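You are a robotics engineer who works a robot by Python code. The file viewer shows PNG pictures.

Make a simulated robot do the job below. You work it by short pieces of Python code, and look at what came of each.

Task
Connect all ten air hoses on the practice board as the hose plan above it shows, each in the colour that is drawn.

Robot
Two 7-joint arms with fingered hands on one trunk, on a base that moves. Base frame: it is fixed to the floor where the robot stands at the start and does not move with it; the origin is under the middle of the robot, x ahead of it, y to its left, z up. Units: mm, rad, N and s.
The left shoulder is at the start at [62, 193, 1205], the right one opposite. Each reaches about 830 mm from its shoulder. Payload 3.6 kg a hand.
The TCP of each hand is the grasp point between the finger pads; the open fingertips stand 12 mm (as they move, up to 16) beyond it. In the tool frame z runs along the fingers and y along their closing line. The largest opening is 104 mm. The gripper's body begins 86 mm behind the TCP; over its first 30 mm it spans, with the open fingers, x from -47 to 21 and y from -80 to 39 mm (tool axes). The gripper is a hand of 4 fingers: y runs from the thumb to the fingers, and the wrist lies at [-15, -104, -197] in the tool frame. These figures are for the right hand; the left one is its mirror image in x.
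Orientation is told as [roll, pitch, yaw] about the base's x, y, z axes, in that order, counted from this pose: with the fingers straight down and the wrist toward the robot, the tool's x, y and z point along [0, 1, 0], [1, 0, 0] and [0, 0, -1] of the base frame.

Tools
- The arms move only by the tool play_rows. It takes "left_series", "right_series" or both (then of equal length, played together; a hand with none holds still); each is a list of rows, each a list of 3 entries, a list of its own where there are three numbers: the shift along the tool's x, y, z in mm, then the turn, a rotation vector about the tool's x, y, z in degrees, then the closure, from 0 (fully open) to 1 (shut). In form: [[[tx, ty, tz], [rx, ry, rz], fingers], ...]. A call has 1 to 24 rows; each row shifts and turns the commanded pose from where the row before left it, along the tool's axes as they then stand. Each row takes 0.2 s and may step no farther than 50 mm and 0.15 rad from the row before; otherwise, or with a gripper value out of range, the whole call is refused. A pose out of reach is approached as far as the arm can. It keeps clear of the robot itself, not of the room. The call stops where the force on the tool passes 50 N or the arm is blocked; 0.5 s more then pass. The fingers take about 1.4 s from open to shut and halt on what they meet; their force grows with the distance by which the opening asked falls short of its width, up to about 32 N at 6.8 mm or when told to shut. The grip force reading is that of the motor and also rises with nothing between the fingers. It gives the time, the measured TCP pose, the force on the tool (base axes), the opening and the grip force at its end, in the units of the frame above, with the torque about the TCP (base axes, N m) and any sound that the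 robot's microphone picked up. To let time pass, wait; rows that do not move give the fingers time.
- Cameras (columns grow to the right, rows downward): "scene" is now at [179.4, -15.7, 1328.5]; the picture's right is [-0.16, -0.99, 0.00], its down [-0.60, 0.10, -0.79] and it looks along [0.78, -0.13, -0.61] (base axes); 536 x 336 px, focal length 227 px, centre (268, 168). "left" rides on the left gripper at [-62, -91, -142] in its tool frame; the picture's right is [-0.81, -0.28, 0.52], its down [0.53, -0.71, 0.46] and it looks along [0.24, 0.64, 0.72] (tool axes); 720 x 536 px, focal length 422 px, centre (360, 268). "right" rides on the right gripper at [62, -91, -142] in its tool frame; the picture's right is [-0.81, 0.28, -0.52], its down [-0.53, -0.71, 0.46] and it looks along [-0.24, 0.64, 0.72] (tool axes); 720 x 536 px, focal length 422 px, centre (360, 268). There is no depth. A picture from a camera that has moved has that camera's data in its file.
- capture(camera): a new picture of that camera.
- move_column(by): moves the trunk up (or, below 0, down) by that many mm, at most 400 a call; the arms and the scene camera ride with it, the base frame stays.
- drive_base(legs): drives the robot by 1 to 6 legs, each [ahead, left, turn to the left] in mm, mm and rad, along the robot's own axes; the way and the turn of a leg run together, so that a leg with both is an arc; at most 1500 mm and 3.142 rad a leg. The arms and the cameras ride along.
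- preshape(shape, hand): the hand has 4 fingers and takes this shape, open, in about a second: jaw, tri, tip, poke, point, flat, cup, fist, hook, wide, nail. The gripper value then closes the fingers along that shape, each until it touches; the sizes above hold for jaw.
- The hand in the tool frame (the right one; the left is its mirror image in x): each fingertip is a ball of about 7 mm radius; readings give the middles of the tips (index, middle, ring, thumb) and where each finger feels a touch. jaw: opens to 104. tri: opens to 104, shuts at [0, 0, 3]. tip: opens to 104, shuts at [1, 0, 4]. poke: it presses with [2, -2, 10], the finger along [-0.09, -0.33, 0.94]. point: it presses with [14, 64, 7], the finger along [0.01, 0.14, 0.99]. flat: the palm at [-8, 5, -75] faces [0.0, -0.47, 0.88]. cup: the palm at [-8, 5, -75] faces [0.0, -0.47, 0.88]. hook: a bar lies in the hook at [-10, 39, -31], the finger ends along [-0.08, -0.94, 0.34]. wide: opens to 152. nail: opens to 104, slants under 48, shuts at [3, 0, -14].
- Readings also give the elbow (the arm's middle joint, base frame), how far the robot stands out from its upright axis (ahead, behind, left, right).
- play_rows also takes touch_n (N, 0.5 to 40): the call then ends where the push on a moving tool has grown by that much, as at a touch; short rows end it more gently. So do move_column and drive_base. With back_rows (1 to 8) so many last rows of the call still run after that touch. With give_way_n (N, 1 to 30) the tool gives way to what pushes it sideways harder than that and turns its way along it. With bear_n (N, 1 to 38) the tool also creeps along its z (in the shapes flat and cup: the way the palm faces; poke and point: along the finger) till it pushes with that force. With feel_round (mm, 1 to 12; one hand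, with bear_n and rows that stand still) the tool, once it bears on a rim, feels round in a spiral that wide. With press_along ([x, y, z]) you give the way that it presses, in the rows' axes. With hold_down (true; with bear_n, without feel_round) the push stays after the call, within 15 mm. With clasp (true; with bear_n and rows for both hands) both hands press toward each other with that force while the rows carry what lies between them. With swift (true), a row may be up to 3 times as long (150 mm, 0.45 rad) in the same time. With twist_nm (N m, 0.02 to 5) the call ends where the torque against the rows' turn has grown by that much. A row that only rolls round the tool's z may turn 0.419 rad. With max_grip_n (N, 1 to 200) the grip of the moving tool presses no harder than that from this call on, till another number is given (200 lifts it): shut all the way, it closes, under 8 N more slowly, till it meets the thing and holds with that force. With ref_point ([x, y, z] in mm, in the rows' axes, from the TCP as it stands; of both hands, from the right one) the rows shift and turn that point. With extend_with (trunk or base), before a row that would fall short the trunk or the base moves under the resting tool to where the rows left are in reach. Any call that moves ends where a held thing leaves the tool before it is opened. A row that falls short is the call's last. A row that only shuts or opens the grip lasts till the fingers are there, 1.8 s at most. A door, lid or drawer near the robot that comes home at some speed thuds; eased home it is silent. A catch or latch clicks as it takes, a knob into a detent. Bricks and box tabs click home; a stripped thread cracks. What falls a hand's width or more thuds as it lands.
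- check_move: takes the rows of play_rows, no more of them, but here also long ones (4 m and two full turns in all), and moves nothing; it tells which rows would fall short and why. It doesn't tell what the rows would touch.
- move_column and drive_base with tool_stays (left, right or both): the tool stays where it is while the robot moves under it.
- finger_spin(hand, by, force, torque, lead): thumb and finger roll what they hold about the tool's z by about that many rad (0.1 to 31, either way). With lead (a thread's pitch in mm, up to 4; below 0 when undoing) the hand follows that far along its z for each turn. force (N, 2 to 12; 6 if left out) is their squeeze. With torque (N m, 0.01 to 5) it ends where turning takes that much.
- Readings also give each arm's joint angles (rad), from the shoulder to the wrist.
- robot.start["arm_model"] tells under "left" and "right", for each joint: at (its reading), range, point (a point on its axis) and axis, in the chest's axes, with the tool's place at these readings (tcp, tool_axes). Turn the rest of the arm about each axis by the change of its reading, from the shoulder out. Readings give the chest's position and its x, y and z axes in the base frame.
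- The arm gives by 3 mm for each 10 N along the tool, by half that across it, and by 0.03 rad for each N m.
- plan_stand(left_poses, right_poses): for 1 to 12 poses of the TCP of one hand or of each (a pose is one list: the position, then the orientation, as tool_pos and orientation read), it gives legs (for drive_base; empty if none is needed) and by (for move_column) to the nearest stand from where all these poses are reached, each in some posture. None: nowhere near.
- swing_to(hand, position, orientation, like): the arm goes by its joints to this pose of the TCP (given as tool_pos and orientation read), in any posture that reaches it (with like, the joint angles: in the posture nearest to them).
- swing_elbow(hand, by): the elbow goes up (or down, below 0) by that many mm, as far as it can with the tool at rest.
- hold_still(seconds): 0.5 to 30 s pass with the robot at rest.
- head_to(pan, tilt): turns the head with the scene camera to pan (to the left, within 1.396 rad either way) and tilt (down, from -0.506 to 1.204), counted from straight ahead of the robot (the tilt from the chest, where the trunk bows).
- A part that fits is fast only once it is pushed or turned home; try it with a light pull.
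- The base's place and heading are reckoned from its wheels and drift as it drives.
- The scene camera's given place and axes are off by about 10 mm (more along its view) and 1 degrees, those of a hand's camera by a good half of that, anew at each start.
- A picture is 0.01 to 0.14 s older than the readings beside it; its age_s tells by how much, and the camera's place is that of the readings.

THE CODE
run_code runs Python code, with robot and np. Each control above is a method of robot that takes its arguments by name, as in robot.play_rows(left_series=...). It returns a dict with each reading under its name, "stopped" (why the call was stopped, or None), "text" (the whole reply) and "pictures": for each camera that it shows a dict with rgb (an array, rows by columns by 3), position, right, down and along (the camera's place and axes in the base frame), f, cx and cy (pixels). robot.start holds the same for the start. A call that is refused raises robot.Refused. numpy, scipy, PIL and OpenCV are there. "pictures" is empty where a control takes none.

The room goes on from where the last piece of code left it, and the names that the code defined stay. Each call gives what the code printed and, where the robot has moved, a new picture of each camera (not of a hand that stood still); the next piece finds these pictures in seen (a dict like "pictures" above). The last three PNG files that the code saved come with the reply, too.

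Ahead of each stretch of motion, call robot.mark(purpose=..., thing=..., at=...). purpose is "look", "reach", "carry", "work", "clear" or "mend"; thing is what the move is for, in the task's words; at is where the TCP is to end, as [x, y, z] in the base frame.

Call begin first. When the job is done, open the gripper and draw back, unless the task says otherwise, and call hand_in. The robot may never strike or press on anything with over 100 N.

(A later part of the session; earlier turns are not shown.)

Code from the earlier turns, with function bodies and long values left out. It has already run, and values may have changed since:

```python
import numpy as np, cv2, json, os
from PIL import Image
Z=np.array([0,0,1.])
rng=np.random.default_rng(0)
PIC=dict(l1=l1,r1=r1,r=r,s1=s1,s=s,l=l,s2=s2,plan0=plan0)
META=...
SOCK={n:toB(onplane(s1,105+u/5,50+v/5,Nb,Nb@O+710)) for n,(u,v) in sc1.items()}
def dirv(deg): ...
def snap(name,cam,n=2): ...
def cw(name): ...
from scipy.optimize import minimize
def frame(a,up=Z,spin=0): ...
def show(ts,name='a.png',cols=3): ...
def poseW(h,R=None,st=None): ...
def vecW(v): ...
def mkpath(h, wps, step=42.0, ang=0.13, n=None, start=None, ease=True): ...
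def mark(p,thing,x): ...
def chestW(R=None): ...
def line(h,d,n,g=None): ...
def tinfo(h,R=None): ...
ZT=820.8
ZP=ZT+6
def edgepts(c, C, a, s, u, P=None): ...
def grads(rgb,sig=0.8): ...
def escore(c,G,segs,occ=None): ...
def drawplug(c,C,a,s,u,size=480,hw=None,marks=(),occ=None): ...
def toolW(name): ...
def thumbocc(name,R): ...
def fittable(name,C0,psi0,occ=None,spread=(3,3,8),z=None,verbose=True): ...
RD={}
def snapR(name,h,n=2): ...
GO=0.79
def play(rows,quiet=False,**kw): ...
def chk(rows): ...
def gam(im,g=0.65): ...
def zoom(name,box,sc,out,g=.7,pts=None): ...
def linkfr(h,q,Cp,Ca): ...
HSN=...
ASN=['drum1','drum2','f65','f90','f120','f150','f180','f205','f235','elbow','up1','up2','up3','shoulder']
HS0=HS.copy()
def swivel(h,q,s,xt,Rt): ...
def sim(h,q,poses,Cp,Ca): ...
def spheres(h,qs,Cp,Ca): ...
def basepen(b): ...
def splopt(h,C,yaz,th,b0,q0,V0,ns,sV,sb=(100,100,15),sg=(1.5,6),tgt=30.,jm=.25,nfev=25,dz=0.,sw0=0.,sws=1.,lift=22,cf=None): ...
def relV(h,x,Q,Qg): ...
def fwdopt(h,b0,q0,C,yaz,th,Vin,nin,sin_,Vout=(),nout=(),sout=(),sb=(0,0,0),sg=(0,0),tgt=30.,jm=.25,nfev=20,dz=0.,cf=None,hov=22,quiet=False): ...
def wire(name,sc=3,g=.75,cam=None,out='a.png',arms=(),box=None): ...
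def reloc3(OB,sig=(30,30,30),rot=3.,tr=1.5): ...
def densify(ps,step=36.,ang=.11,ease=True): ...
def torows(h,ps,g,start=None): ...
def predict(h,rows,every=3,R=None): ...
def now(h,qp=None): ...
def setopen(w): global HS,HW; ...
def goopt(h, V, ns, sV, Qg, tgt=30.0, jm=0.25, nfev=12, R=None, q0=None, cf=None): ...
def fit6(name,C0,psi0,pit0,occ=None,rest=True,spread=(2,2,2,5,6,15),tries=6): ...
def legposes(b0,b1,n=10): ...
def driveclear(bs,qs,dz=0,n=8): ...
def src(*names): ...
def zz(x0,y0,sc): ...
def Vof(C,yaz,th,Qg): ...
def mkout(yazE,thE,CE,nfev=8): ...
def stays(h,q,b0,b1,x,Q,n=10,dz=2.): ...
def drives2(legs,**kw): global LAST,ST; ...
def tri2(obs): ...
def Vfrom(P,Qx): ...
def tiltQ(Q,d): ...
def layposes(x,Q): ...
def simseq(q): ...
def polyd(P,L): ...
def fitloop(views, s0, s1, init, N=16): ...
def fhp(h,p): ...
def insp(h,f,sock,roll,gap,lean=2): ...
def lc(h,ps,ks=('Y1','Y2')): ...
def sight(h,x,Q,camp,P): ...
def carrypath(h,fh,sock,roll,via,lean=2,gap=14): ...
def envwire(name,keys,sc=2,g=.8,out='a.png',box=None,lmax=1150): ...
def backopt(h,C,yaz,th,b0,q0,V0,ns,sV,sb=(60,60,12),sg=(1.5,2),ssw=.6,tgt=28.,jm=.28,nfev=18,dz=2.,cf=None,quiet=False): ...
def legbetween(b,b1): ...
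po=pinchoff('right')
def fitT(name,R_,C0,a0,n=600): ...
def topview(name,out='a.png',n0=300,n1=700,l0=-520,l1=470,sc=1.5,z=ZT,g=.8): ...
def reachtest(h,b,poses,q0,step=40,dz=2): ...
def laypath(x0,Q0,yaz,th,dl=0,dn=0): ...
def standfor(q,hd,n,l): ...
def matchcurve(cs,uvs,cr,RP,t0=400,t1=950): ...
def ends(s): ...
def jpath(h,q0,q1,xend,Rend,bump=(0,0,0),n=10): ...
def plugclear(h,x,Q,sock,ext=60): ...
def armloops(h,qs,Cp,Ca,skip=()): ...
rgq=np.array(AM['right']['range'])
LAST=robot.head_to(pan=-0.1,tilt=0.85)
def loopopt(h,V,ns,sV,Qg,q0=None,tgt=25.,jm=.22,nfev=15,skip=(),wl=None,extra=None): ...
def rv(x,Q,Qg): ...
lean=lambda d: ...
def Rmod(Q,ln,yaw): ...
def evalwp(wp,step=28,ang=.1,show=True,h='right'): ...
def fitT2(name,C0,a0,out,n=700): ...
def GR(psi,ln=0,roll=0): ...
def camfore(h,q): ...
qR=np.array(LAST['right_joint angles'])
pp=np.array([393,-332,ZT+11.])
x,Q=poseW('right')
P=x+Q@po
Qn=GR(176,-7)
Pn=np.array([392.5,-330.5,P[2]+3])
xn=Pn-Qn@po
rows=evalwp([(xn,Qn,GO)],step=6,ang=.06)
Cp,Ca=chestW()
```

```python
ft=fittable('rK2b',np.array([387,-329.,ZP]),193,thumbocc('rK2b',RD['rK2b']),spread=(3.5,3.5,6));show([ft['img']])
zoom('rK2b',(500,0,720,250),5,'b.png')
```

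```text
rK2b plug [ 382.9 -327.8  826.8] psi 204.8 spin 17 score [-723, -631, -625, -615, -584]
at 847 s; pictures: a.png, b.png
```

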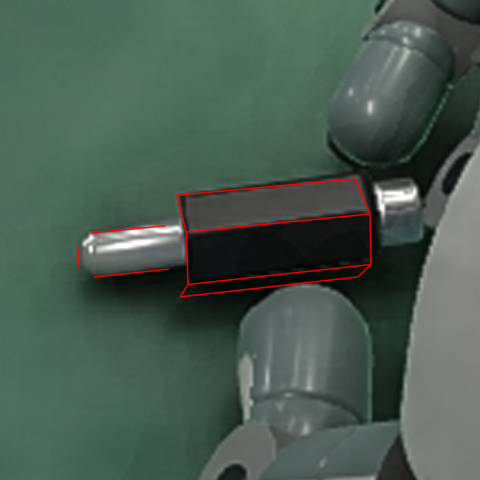

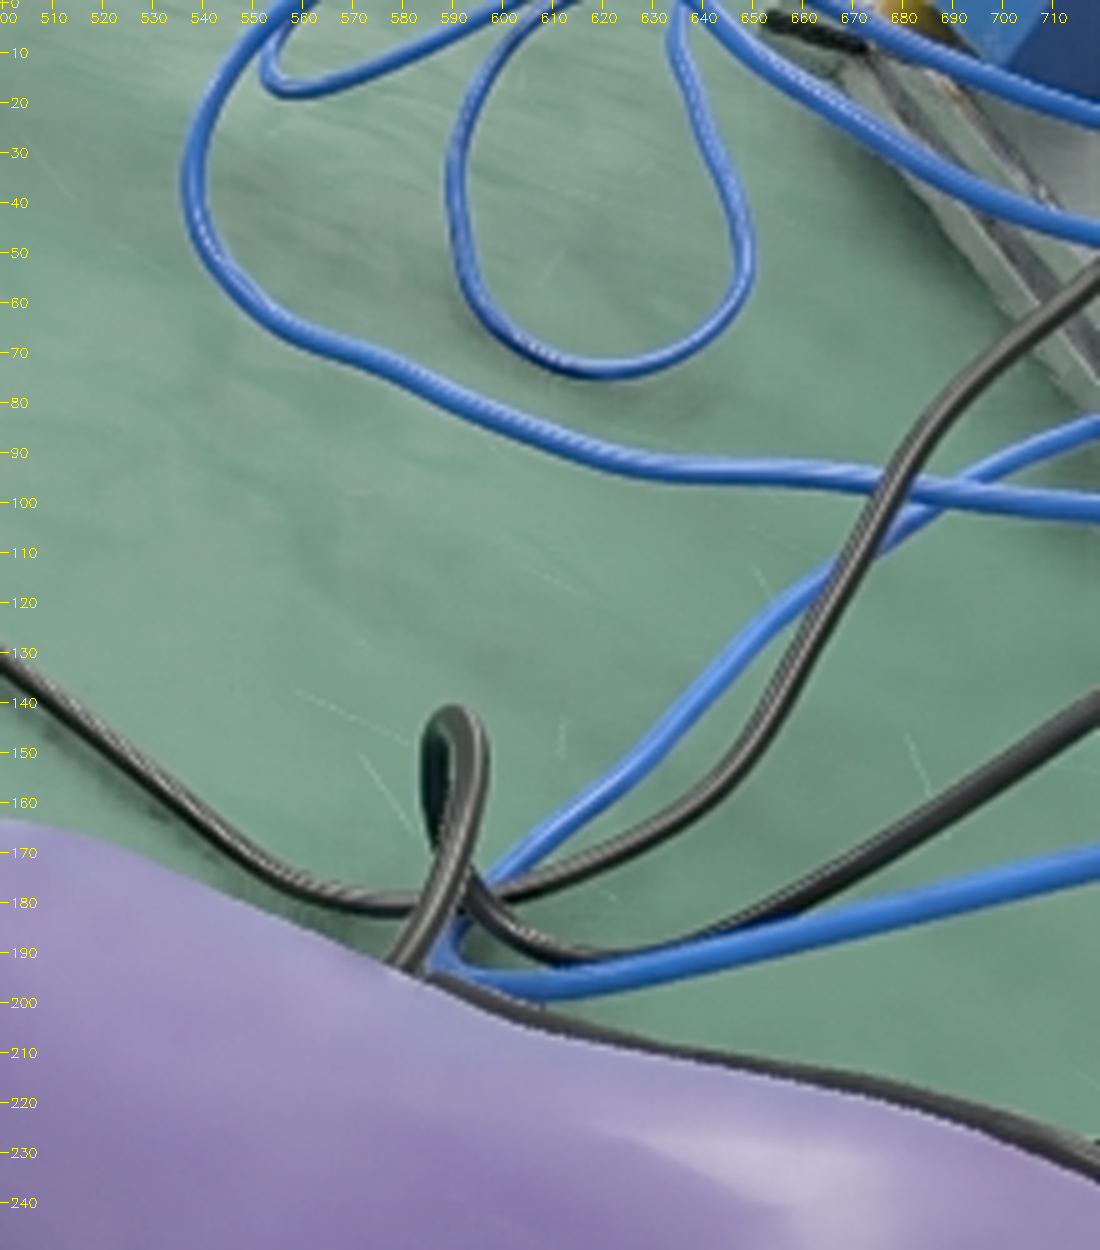

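```python
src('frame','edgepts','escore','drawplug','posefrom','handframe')
def fitfree(name,C0,psi0,occ=None,N=1500):
    c=cw(name);G1=grads(c['rgb'],1.8);G=grads(c['rgb'],0.7)
    def ps(x):
        a=dirv(psi0+x[2])*np.cos(np.radians(x[4]))+Z*np.sin(np.radians(x[4]))
        sp=np.radians((x[3]+30)%60-30);hh=6.8*np.cos(np.pi/6-abs(sp))
        z=ZT+.1+hh*np.cos(np.radians(x[4]))+12.25*abs(np.sin(np.radians(x[4])))
        return (np.array([C0[0]+x[0],C0[1]+x[1],z]),)+frame(a,Z,np.radians(x[3]))
    def cost(x,lv=1): return -escore(c,(G1,G)[lv],edgepts(c,*ps(x)),occ)+0.01*x[3]**2+0.02*(x[:3]**2).sum()+.02*x[4]**2
    cand=sorted([(cost(x,0),i,x) for i,x in enumerate(rng.normal(size=(N,5))*[2,3,7,15,6])]);res=[]
    for _,_,x in cand[:10]:
        for lv,st in ((0,1),(1,.5)):
            x=minimize(cost,x,args=(lv,),method='Nelder-Mead',options=dict(initial_simplex=np.vstack([x,x+st*np.diag([1,1,4,8.,4])]),xatol=.05,fatol=.1,maxfev=300)).x
        res.append((cost(x),x))
    res.sort(key=lambda r:r[0])
    for cc,x in res[:6]: print(round(cc),ps(x)[0].round(1),'psi',round(psi0+x[2],1),'spin',round(x[3]),'pitch',round(x[4],1))
    return [dict(C=ps(x)[0],psi=psi0+x[2],img=drawplug(c,*ps(x),hw=32*c['f']/((ps(x)[0]-c['position'])@c['along']))) for cc,x in res]
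ff=fitfree('rK2b',np.array([384,-329.,ZP]),199,thumbocc('rK2b',RD['rK2b']));show([f['img'] for f in ff[:3]])
zoom('rK2b',(270,270,440,410),7,'b.png',g=.5)
```

```text
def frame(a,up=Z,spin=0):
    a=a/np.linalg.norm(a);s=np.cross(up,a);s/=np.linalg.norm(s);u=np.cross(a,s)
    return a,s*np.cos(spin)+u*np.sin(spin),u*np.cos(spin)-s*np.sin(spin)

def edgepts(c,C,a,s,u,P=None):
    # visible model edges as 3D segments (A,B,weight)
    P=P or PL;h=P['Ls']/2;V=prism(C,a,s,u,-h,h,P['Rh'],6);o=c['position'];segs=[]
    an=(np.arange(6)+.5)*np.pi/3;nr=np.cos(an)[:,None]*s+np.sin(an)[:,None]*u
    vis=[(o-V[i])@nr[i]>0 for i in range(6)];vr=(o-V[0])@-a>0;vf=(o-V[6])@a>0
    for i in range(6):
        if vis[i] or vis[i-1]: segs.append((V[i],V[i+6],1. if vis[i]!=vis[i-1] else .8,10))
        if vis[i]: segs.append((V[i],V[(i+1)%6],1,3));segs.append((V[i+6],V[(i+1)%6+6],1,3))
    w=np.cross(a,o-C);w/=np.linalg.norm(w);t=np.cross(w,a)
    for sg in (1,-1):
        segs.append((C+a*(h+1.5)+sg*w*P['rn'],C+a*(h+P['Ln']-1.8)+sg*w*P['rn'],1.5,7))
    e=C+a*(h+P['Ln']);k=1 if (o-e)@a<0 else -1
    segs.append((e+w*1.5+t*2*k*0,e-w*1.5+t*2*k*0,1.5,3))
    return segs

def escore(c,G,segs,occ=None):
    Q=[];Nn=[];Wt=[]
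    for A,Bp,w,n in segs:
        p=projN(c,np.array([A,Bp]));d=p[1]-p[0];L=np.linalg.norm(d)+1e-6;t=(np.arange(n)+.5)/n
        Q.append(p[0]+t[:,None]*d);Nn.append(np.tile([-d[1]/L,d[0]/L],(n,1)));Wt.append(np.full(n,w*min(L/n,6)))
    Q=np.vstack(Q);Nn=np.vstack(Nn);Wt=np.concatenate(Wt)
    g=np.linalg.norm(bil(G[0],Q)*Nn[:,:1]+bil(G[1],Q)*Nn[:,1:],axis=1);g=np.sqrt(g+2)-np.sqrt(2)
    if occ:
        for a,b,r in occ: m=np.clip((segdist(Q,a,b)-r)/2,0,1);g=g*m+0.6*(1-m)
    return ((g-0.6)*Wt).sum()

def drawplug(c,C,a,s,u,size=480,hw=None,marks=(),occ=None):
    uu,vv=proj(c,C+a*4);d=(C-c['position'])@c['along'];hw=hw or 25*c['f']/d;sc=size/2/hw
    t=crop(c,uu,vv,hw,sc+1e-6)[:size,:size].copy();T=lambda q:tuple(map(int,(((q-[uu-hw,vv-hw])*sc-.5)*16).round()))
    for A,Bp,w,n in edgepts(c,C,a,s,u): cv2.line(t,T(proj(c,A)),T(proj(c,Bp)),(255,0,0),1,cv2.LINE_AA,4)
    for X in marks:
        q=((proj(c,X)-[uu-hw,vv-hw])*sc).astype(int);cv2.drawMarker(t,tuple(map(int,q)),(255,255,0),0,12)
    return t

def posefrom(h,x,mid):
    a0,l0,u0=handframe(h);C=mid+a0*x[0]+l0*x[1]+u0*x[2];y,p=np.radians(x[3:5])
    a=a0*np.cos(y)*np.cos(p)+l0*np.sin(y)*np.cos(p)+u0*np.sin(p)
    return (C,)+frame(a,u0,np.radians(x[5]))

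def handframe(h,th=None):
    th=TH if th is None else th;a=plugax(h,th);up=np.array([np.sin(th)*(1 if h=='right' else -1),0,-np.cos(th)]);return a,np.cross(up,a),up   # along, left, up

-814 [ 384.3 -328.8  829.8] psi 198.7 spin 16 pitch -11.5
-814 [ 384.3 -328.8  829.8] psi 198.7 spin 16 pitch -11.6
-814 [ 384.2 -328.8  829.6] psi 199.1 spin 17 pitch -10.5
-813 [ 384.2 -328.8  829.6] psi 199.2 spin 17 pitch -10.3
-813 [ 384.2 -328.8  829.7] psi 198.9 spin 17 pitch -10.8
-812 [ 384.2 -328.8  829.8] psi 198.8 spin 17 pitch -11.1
at 847 s; pictures: a.png, b.png
```

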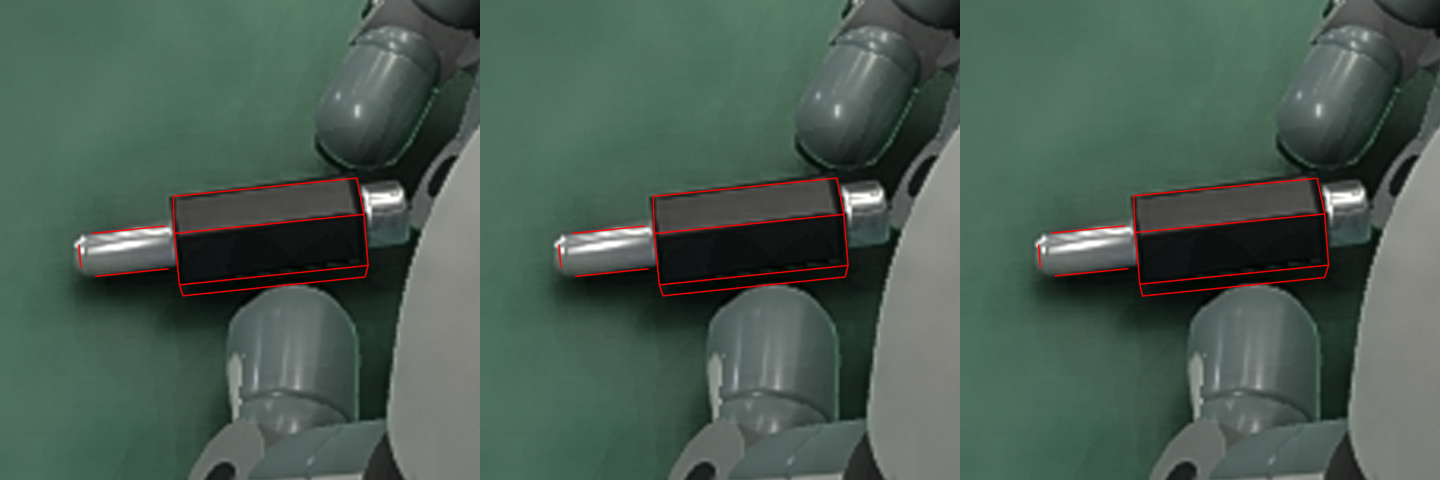

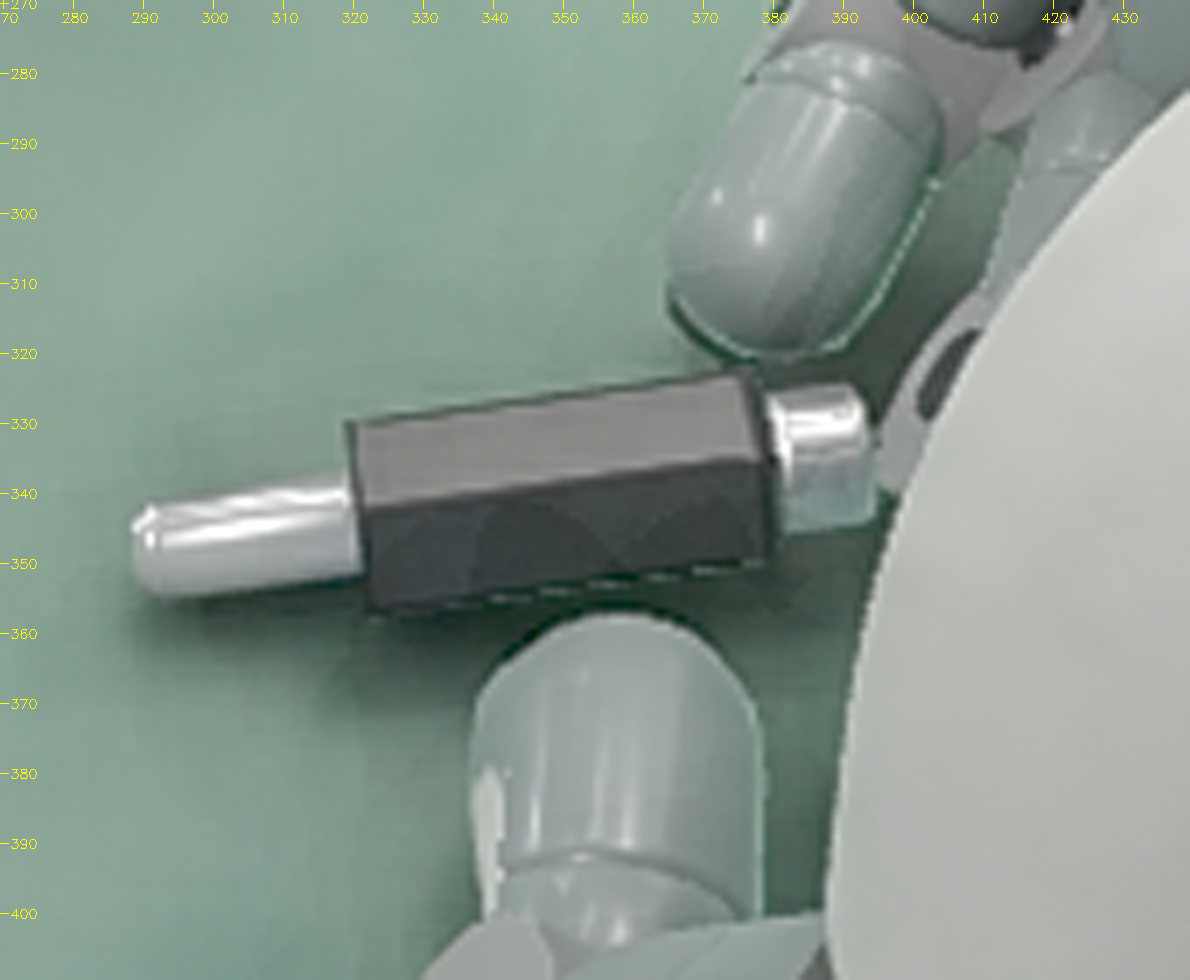

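```python
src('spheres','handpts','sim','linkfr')
print(HSN);print(HS0)
Cp,Ca=chestW();q=np.array(LAST['right_joint angles']);X,r=spheres('right',q[None],Cp,Ca)
for nm,x_,r_ in zip(HSN+ASN,X[0],r):
    if x_[2]<900: print(nm,x_.round(0),r_)
print(LAST['right_fingertips']); print([k for k in LAST.keys()])
```

```text
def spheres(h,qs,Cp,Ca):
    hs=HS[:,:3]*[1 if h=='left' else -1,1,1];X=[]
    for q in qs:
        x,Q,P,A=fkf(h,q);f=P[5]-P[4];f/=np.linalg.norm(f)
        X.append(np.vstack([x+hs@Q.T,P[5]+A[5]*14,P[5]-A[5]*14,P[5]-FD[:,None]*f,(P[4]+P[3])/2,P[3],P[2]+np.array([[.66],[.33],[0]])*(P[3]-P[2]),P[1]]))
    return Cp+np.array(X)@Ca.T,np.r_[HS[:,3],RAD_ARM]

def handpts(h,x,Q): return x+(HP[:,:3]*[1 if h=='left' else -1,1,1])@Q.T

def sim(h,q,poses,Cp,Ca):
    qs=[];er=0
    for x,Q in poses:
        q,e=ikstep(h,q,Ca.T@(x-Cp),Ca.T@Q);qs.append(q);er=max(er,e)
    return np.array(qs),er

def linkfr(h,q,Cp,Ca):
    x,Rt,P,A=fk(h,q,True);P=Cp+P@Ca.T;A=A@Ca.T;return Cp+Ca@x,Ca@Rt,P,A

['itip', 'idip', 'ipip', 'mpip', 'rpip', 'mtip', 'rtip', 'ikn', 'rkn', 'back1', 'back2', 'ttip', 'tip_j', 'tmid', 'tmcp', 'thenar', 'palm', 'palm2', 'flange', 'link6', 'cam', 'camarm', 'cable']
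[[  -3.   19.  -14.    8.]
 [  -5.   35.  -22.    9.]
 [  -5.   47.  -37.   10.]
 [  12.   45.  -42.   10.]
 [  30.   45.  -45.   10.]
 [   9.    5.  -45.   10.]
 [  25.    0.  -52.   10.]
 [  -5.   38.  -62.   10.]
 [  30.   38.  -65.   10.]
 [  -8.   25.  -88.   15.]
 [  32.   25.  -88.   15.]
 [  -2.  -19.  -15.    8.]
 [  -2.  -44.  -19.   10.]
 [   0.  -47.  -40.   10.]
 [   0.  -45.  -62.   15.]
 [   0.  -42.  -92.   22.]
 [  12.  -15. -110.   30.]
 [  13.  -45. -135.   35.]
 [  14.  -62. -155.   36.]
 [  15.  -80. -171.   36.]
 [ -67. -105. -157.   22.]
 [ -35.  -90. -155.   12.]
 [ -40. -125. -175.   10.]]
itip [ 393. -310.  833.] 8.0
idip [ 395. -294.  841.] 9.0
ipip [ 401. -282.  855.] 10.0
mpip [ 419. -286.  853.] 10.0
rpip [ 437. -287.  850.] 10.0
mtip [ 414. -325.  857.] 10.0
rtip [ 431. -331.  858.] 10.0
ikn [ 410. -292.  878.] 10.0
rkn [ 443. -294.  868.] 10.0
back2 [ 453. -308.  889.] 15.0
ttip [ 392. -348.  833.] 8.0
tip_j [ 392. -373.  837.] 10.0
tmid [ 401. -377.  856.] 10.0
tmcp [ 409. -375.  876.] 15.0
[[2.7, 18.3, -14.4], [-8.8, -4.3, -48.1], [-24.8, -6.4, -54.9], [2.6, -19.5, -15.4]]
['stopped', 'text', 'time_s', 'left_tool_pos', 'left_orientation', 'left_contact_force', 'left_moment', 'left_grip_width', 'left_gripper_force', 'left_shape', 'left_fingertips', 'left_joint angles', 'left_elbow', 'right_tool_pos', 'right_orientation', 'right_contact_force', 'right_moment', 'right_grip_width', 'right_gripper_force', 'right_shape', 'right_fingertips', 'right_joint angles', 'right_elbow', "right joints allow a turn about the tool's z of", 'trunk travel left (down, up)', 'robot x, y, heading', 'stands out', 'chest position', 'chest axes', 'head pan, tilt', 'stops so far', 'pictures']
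at 847 s; pictures: none, as the robot has not moved
```

```python
ks=list(RD.keys())[-12:]
for k in ks:
    try:
        h=META[k][0];x,Q=toolW(k);f=np.array(RD[k][h+'_fingertips']);print(k,h,(x+Q@f[0]).round(1),(x+Q@f[3]).round(1),RD[k][h+'_grip_width'],vecW(RD[k][h+'_contact_force']))
    except Exception as e: print(k,e)
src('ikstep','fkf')
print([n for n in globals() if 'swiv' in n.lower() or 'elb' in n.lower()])
```

```text
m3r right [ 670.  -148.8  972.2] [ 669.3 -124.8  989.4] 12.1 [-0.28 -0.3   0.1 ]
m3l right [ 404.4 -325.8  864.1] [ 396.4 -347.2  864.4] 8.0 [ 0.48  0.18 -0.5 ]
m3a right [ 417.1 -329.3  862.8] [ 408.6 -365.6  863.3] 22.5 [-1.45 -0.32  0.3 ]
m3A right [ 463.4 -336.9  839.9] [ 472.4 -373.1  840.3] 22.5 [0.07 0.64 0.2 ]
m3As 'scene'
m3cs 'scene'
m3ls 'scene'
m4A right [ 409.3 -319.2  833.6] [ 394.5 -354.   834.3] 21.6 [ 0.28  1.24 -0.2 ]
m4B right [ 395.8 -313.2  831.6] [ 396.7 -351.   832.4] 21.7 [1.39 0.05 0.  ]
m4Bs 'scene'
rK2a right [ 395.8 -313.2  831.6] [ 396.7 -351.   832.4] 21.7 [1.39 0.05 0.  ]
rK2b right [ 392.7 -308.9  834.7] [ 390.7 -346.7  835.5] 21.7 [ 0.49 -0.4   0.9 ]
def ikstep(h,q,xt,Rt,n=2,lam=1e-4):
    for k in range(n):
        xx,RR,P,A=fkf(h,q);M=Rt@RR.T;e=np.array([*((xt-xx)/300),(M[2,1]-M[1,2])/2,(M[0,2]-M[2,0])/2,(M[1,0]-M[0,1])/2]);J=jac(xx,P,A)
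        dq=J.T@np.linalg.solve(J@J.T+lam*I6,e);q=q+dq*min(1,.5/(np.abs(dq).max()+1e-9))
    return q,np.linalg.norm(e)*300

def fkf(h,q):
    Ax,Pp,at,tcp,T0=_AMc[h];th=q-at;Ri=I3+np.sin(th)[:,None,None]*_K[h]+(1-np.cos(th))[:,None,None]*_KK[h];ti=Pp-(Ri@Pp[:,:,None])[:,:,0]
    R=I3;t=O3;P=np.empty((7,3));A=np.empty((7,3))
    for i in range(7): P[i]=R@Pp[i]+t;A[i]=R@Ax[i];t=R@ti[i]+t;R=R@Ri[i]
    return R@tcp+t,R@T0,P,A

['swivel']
at 847 s; pictures: none, as the robot has not moved
```

```python
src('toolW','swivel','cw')
for k in RD:
    if k.endswith('c') and k in META and META[k][0] in('left','right'):
        try:
            h=META[k][0];x,Q=toolW(k);f=np.array(RD[k][h+'_fingertips']);print(k,h,(x+Q@f[0]).round(1),(x+Q@f[3]).round(1),RD[k][h+'_grip_width'],np.round(RD[k][h+'_contact_force'],1))
        except Exception as e: print(k,e)
```

```text
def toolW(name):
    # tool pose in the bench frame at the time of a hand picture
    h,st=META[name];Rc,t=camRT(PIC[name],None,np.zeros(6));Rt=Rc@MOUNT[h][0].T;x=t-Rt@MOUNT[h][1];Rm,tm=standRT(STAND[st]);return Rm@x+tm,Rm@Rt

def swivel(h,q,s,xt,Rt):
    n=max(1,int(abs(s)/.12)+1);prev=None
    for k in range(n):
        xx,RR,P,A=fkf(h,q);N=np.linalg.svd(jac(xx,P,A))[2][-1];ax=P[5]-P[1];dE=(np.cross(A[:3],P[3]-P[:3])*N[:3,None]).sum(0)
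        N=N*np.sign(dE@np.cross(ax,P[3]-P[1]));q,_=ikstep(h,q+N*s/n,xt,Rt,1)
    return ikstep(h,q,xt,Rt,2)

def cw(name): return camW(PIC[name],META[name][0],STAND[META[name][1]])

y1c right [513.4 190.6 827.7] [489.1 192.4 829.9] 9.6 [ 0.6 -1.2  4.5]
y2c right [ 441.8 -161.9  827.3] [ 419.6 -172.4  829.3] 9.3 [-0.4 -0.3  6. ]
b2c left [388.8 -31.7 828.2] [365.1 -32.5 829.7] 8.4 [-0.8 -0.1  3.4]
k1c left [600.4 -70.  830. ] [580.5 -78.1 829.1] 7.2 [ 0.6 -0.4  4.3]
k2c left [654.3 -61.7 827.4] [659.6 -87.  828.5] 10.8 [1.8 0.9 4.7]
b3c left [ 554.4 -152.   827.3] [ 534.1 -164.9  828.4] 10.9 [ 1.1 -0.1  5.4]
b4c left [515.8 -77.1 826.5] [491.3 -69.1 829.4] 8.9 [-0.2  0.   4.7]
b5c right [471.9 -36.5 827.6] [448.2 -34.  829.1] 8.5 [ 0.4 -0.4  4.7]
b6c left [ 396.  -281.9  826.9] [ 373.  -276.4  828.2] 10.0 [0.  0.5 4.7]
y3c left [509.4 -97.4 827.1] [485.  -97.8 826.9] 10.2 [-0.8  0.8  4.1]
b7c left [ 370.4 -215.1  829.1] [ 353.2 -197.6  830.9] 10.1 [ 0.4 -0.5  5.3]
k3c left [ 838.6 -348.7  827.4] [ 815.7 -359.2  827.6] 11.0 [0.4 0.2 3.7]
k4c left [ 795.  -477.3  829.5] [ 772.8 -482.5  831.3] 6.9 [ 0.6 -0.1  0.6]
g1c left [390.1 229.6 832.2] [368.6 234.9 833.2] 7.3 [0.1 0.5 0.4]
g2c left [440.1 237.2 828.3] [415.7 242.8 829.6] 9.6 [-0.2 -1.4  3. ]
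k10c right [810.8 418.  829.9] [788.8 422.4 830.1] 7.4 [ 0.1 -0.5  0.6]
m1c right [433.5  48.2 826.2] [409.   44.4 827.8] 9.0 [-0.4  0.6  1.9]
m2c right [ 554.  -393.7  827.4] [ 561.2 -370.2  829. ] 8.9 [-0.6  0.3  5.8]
at 847 s; pictures: none, as the robot has not moved
```

```python
Cp,Ca=chestW();q0=np.array(LAST['right_joint angles']);x0,Q0=poseW('right');xt,Qt=toolW('rK2b');print((xt-x0).round(1))
Cpl=np.array([384.3,-328.8,829.8]);apl=dirv(198.7)*np.cos(np.radians(11))-Z*np.sin(np.radians(11))
Pg=Cpl-apl*4.5+[0,0,.3];print(Pg)
for s in (0,-.15,.15,.3,.45):
    q1,e=swivel('right',q0,s,Ca.T@(x0-Cp),Ca.T@Q0);el=linkfr('right',q1,Cp,Ca)[2][3]
    o=[]
    for psi,ln in((184,-7),(190,-7),(190,-11),(195,-11)):
        Qn=GR(psi,ln);ps=densify([(x0,Q0),(Pg-Qn@po,Qn)],step=5);qs,er=sim('right',q1,ps,Cp,Ca);o.append((psi,ln,camfore('right',qs[-1])[:2],qs[-1].round(2).tolist()))
    print(s,el.round(0),q1.round(2));[print('    ',v) for v in o]
print(rgq)
```

```text
[-0.3  1.8  0.5]
[ 388.48 -327.38  830.96]
0 [ 191. -477. 1076.] [ 1.04  1.05 -0.86  1.4   1.9  -1.49 -1.26]
     (184, -7, [81, 52], [1.07, 1.01, -0.89, 1.39, 1.86, -1.57, -1.34])
     (190, -7, [83, 48], [1.11, 0.98, -0.91, 1.36, 1.83, -1.63, -1.41])
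     (190, -11, [79, 54], [1.07, 1.02, -0.89, 1.43, 1.83, -1.57, -1.43])
     (195, -11, [80, 52], [1.1, 1.0, -0.91, 1.41, 1.81, -1.62, -1.48])
-0.15 [ 195. -481. 1086.] [ 1.1   1.08 -0.97  1.4   1.95 -1.45 -1.28]
     (184, -7, [79, 55], [1.14, 1.04, -1.0, 1.39, 1.91, -1.53, -1.36])
     (190, -7, [81, 51], [1.17, 1.0, -1.02, 1.36, 1.88, -1.59, -1.42])
     (190, -11, [77, 57], [1.14, 1.05, -1.0, 1.43, 1.88, -1.53, -1.44])
     (195, -11, [78, 55], [1.16, 1.02, -1.01, 1.41, 1.86, -1.58, -1.5])
0.15 [ 188. -473. 1065.] [ 0.97  1.02 -0.75  1.4   1.85 -1.54 -1.25]
     (184, -7, [83, 48], [1.01, 0.98, -0.78, 1.39, 1.81, -1.61, -1.33])
     (190, -7, [85, 45], [1.05, 0.95, -0.81, 1.36, 1.78, -1.68, -1.4])
     (190, -11, [81, 51], [1.01, 0.99, -0.79, 1.43, 1.78, -1.61, -1.42])
     (195, -11, [82, 49], [1.04, 0.97, -0.81, 1.41, 1.76, -1.67, -1.48])
0.3 [ 185. -468. 1054.] [ 0.92  0.99 -0.64  1.4   1.79 -1.59 -1.24]
     (184, -7, [85, 45], [0.96, 0.95, -0.68, 1.39, 1.75, -1.66, -1.32])
     (190, -7, [86, 42], [1.0, 0.92, -0.71, 1.36, 1.72, -1.72, -1.39])
     (190, -11, [83, 47], [0.96, 0.96, -0.68, 1.43, 1.73, -1.66, -1.41])
     (195, -11, [84, 46], [0.99, 0.94, -0.71, 1.41, 1.71, -1.71, -1.47])
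0.45 [ 182. -461. 1041.] [ 0.87  0.94 -0.54  1.4   1.73 -1.64 -1.23]
     (184, -7, [87, 41], [0.91, 0.91, -0.58, 1.39, 1.7, -1.71, -1.31])
     (190, -7, [88, 38], [0.95, 0.89, -0.62, 1.36, 1.67, -1.77, -1.38])
     (190, -11, [85, 43], [0.91, 0.92, -0.59, 1.43, 1.67, -1.71, -1.4])
     (195, -11, [86, 42], [0.94, 0.9, -0.61, 1.41, 1.65, -1.76, -1.46])
[[-1.15  2.97]
 [-0.4   2.57]
 [-2.57  2.57]
 [ 0.03  2.51]
 [-2.86  2.86]
 [-2.01  2.01]
 [-3.    3.  ]]
at 847 s; pictures: none, as the robot has not moved
```

```python
Qn=GR(189.5,-11.5);xn=Pg-Qn@po+[0,0,.2]
rows={'right':mkpath('right',[(xn,Qn,GO)],start=toolW('rK2b'),step=6,ang=.07)}
if 'every row' in chk(rows):
    mark('reach','plug of the black hose for LOAD',xn)
    R=play(rows);tinfo('right');print(camfore('right',R['right_joint angles']))
    snapR('rK2c0','right');x,Q=toolW('rK2c0');f=np.array(R['right_fingertips']);print((x+Q@f[0]).round(1),(x+Q@f[3]).round(1))
    ff=fitfree('rK2c0',Cpl*[1,1,0]+[0,0,ZP],199,thumbocc('rK2c0',RD['rK2c0']),N=800);show([f['img'] for f in ff[:2]])
```

```text
check: every row is in reach
right fingertips at the last pose, as now bent (base frame): [[488.0, -179.0, 830.0], [499.0, -207.0, 859.0], [514.0, -217.0, 862.0], [474.0, -213.0, 831.0]]
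  right ends at [ 387. -328.  816.] max n tcp 389 cam 402 min z 816
right t 852.4 tcp [ 387.  -326.9  815.5] yaw/pitch [-170.4  -11.7] F [-0.8 -0.1  1. ] w 21.7 gf 0.1 stop None
    right joints allow a turn about the tool's z of: [3.84, -1.92]
    stops so far: 1, the hardest at 57 N
  tips W [ 385.4 -308.6  830.1] [ 392.1 -345.8  831. ] tool [2.7, 18.3, -14.4] [2.6, -19.5, -15.4] M [ 0.01 -0.03 -0.01]
[78, 56, 83, 39]
[ 386.  -309.4  831.3] [ 392.5 -346.6  832.3]
-745 [ 380.7 -327.1  829.7] psi 207.0 spin -26 pitch -9.9
-743 [ 380.6 -327.   829.6] psi 207.3 spin -26 pitch -9.2
-743 [ 380.6 -327.1  829.6] psi 207.4 spin -26 pitch -9.2
-743 [ 380.6 -327.   829.5] psi 207.6 spin -26 pitch -8.9
-740 [ 380.7 -327.   829.6] psi 207.3 spin 33 pitch -9.3
-739 [ 380.6 -327.   829.5] psi 207.4 spin 33 pitch -9.1
at 852 s; pictures: scene, right, a.png
```

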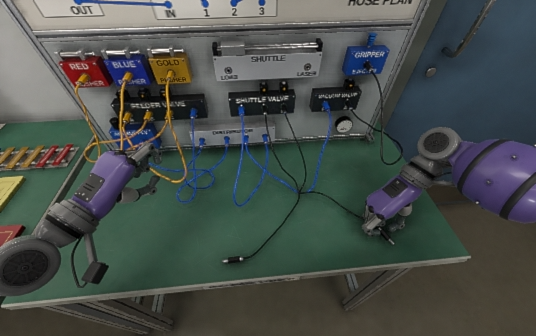

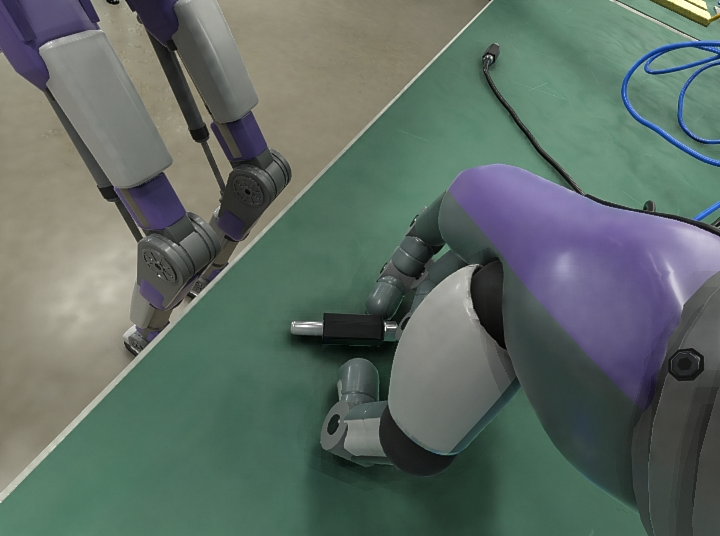

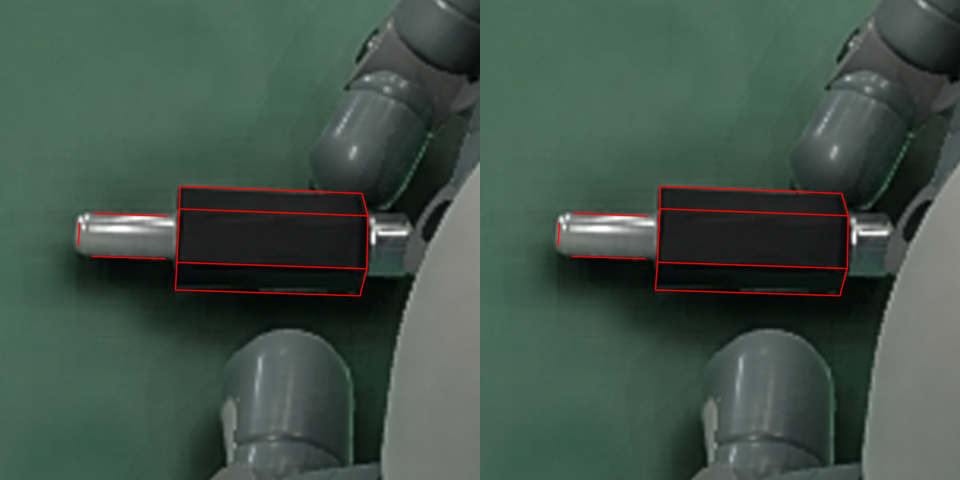

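```python
snapR('rK2c1','right',6);zoom('rK2c1',(340,260,450,370),10,'b.png',g=.45)
snap('sK2c','scene',8);zoom('sK2c',(335,185,425,260),14,'a.png',g=.6)
print(LAST['text'])
```

```text
time_s: 852.4
left_tool_pos: [826.2, 141.9, 976.6]
left_orientation: [0.003, -0.96, -1.125]
left_contact_force: [0.1, 0.4, 0.1]
left_moment: [0.01, 0.02, 0.01]
left_grip_width: 22.7
left_gripper_force: 0.0
left_shape: nail
left_fingertips: [[-2.5, 17.9, -14.6], [7.9, -4.2, -46.0], [25.3, -6.7, -54.9], [-2.3, -19.1, -14.9]]
left_joint angles: [1.464, 1.332, -1.747, 2.166, -1.379, -0.654, 2.501]
left_elbow: [713.5, 593.9, 1152.4]
right_tool_pos: [480.9, -194.2, 815.5]
right_orientation: [0.285, 0.001, 1.175]
right_contact_force: [-0.7, 0.3, 1.0]
right_moment: [-0.01, -0.03, -0.01]
right_grip_width: 21.7
right_gripper_force: 0.1
right_shape: nail
right_fingertips: [[2.7, 18.3, -14.4], [-8.8, -4.3, -48.1], [-24.8, -6.4, -54.9], [2.6, -19.5, -15.4]]
right_joint angles: [1.089, 1.042, -0.925, 1.438, 1.854, -1.536, -1.435]
right_elbow: [244.6, -219.0, 1074.7]
right joints allow a turn about the tool's z of: [3.84, -1.92]
trunk travel left (down, up): [-439.0, 97.0]
robot x, y, heading: [325.9, 257.2, -0.561]
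stands out: [506.0, 260.0, 557.0, 526.0]
chest position: [364.6, 237.4, 1215.8]
chest axes: [[0.7694, -0.4843, -0.4166], [0.5327, 0.8463, 0.0], [0.3525, -0.2219, 0.9091]]
head pan, tilt: [-0.101, 0.852]
stops so far: 1, the hardest at 57 N
at 852 s; pictures: b.png, a.png
```

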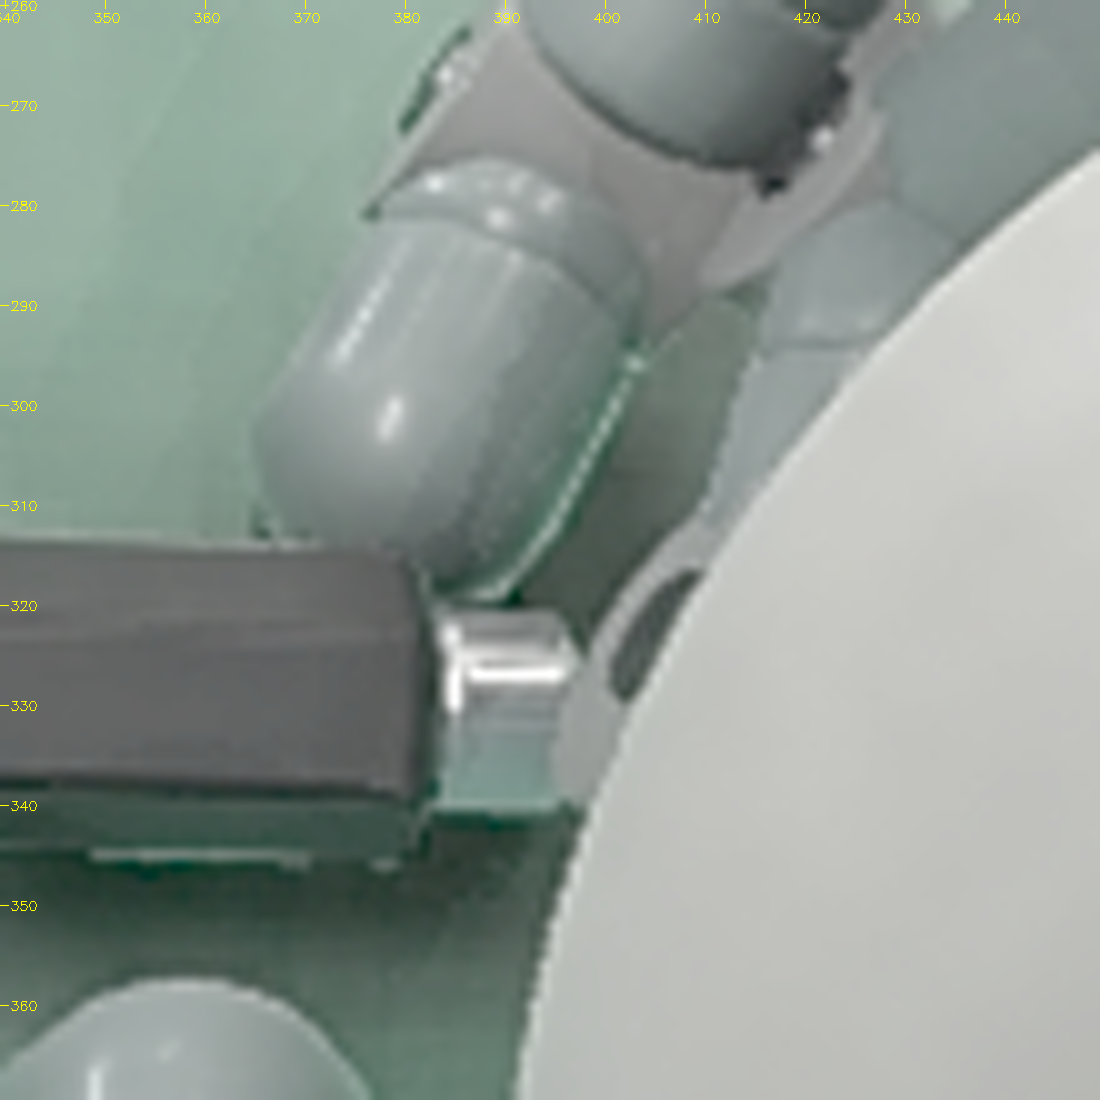

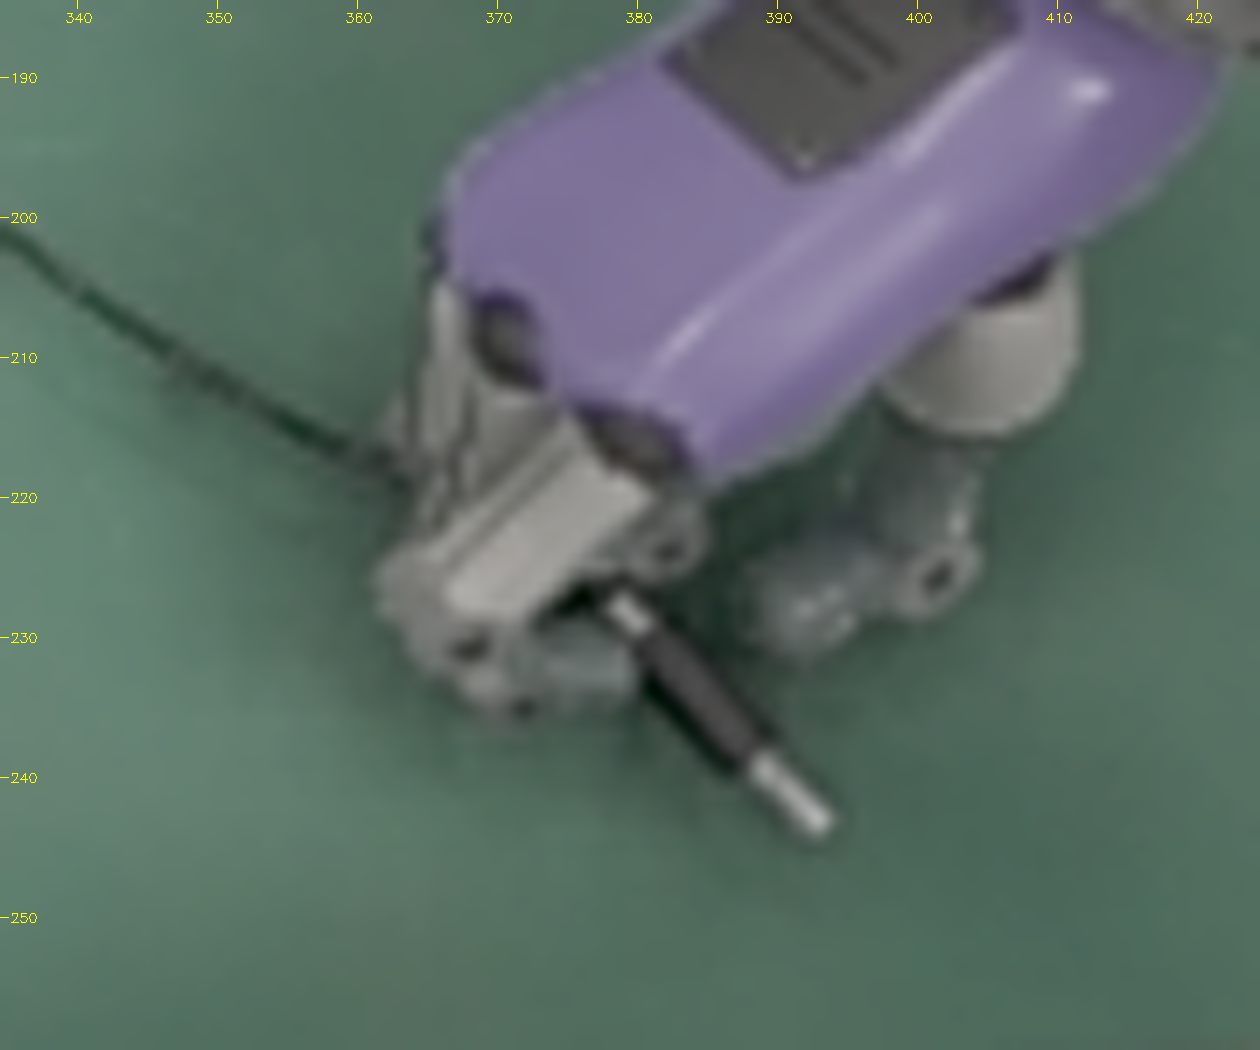

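```python
def tri2(obs):
    A=np.zeros((3,3));b=np.zeros(3);rays=[]
    for nm,(u,v) in obs:
        c=cw(nm);d=c['along']+c['right']*(u-c['cx'])/c['f']+c['down']*(v-c['cy'])/c['f'];d/=np.linalg.norm(d);M=np.eye(3)-np.outer(d,d);A+=M;b+=M@c['position'];rays.append((c['position'],M))
    X=np.linalg.solve(A,b);return X.round(1),[round(float(np.linalg.norm(M@(X-p))),1) for p,M in rays]
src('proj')
zs=zz(335,185,14)
print('nose',tri2([('sK2c',zs(826,825)),('rK2c1',(291,327))]))
print('collar rear',tri2([('sK2c',zs(612,595)),('rK2c1',(396.5,330))]))
print('sleeve front',tri2([('sK2c',zs(757,760)),('rK2c1',(324,328))]))
print('mDIP',tri2([('sK2c',zs(667,550)),('rK2c1',(404,323))]))
print('thumb tip',tri2([('sK2c',zs(800,600)),('rK2c1',(357,377))]))
x,Q=toolW('rK2c1');f=np.array(LAST['right_fingertips']);print([(x+Q@v).round(1) for v in f])
```

```text
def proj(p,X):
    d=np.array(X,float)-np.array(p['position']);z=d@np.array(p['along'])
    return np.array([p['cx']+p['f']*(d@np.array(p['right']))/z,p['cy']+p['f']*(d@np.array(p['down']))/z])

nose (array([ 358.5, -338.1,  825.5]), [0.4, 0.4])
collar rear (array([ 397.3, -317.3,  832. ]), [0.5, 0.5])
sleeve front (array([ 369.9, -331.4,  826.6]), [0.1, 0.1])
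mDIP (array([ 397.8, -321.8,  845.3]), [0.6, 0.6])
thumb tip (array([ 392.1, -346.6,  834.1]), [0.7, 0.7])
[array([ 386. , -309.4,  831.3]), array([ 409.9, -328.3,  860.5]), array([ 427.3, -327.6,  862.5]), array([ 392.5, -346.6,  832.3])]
at 852 s; pictures: none, as the robot has not moved
```

```python
xt,Qt=toolW('rK2c1');Pt=xt+Qt@po;print(Pt)
C2=np.array([380.7,-327.1,829.7]);a2=dirv(207)*np.cos(np.radians(10))-Z*np.sin(np.radians(10))
Pg=C2-a2*3.0+[0,0,1.0];d=Pg-Pt;print(d)
R=play({'right':line('right',[d[0]*.15,d[1]*.15,4],1)+line('right',[d[0]*.85,d[1]*.85,0],2)+line('right',[0,0,d[2]-4],2)});tinfo('right')
snapR('rK2d','right');x,Q=toolW('rK2d');f=np.array(R['right_fingertips']);print((x+Q@f[0]).round(1),(x+Q@f[3]).round(1))
ff=fitfree('rK2d',C2,205,thumbocc('rK2d',RD['rK2d']),N=800);show([f['img'] for f in ff[:2]])
```

```text
[ 389.21 -328.43  831.34]
[-5.88  2.67 -0.12]
right t 853.9 tcp [ 380.9 -324.2  814.7] yaw/pitch [-170.4  -11.7] F [ 0.3 -0.5 -0.6] w 21.7 gf 0.2 stop None
    right joints allow a turn about the tool's z of: [3.84, -1.92]
    stops so far: 1, the hardest at 57 N
  tips W [ 379.3 -305.9  829.3] [ 385.9 -343.1  830.2] tool [2.7, 18.3, -14.4] [2.6, -19.5, -15.4] M [-0.02 -0.02 -0.02]
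[ 378.5 -306.3  830.8] [ 385.1 -343.5  831.7]
-654 [ 377.  -328.1  830. ] psi 206.1 spin 21 pitch -11.7
-654 [ 376.9 -328.1  829.8] psi 206.6 spin 21 pitch -10.6
-654 [ 376.9 -328.   829.7] psi 206.7 spin 21 pitch -10.5
-630 [ 380.8 -328.9  827.2] psi 218.1 spin 3 pitch 0.9
-617 [ 380.6 -329.8  828.6] psi 213.8 spin 3 pitch -8.2
-611 [ 380.6 -330.4  829.2] psi 211.8 spin 3 pitch -11.0
at 854 s; pictures: scene, right, a.png
```

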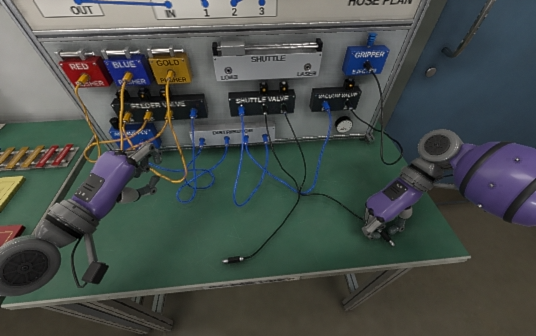

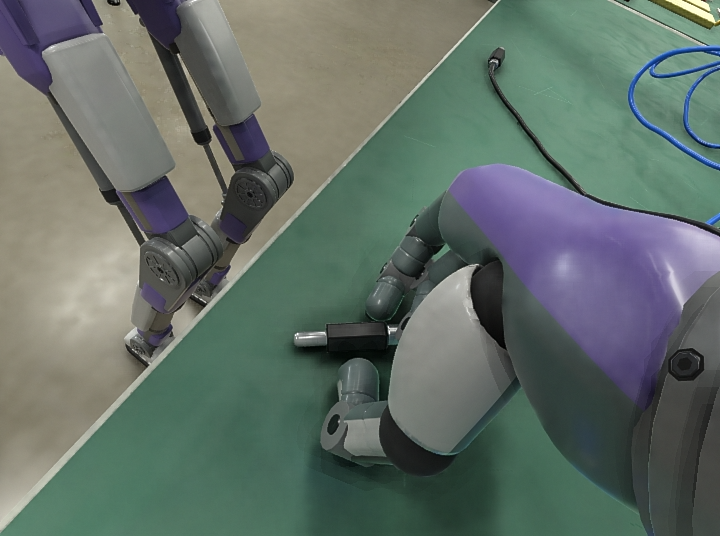

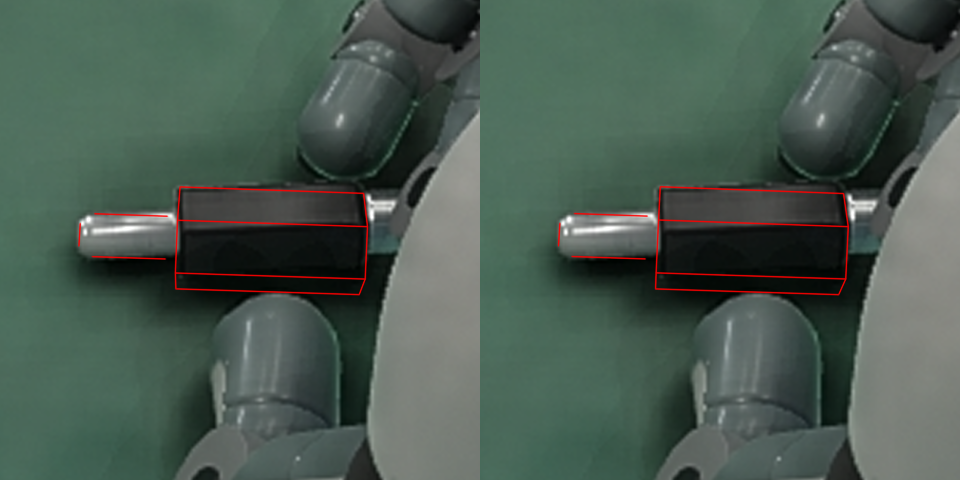

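```python
snapR('rK2d1','right',6);zoom('rK2d1',(280,280,420,390),8,'b.png',g=.45)
snap('sK2d','scene',8);zoom('sK2d',(335,185,425,260),14,'a.png',g=.6)
```

```text
at 854 s; pictures: b.png, a.png
```

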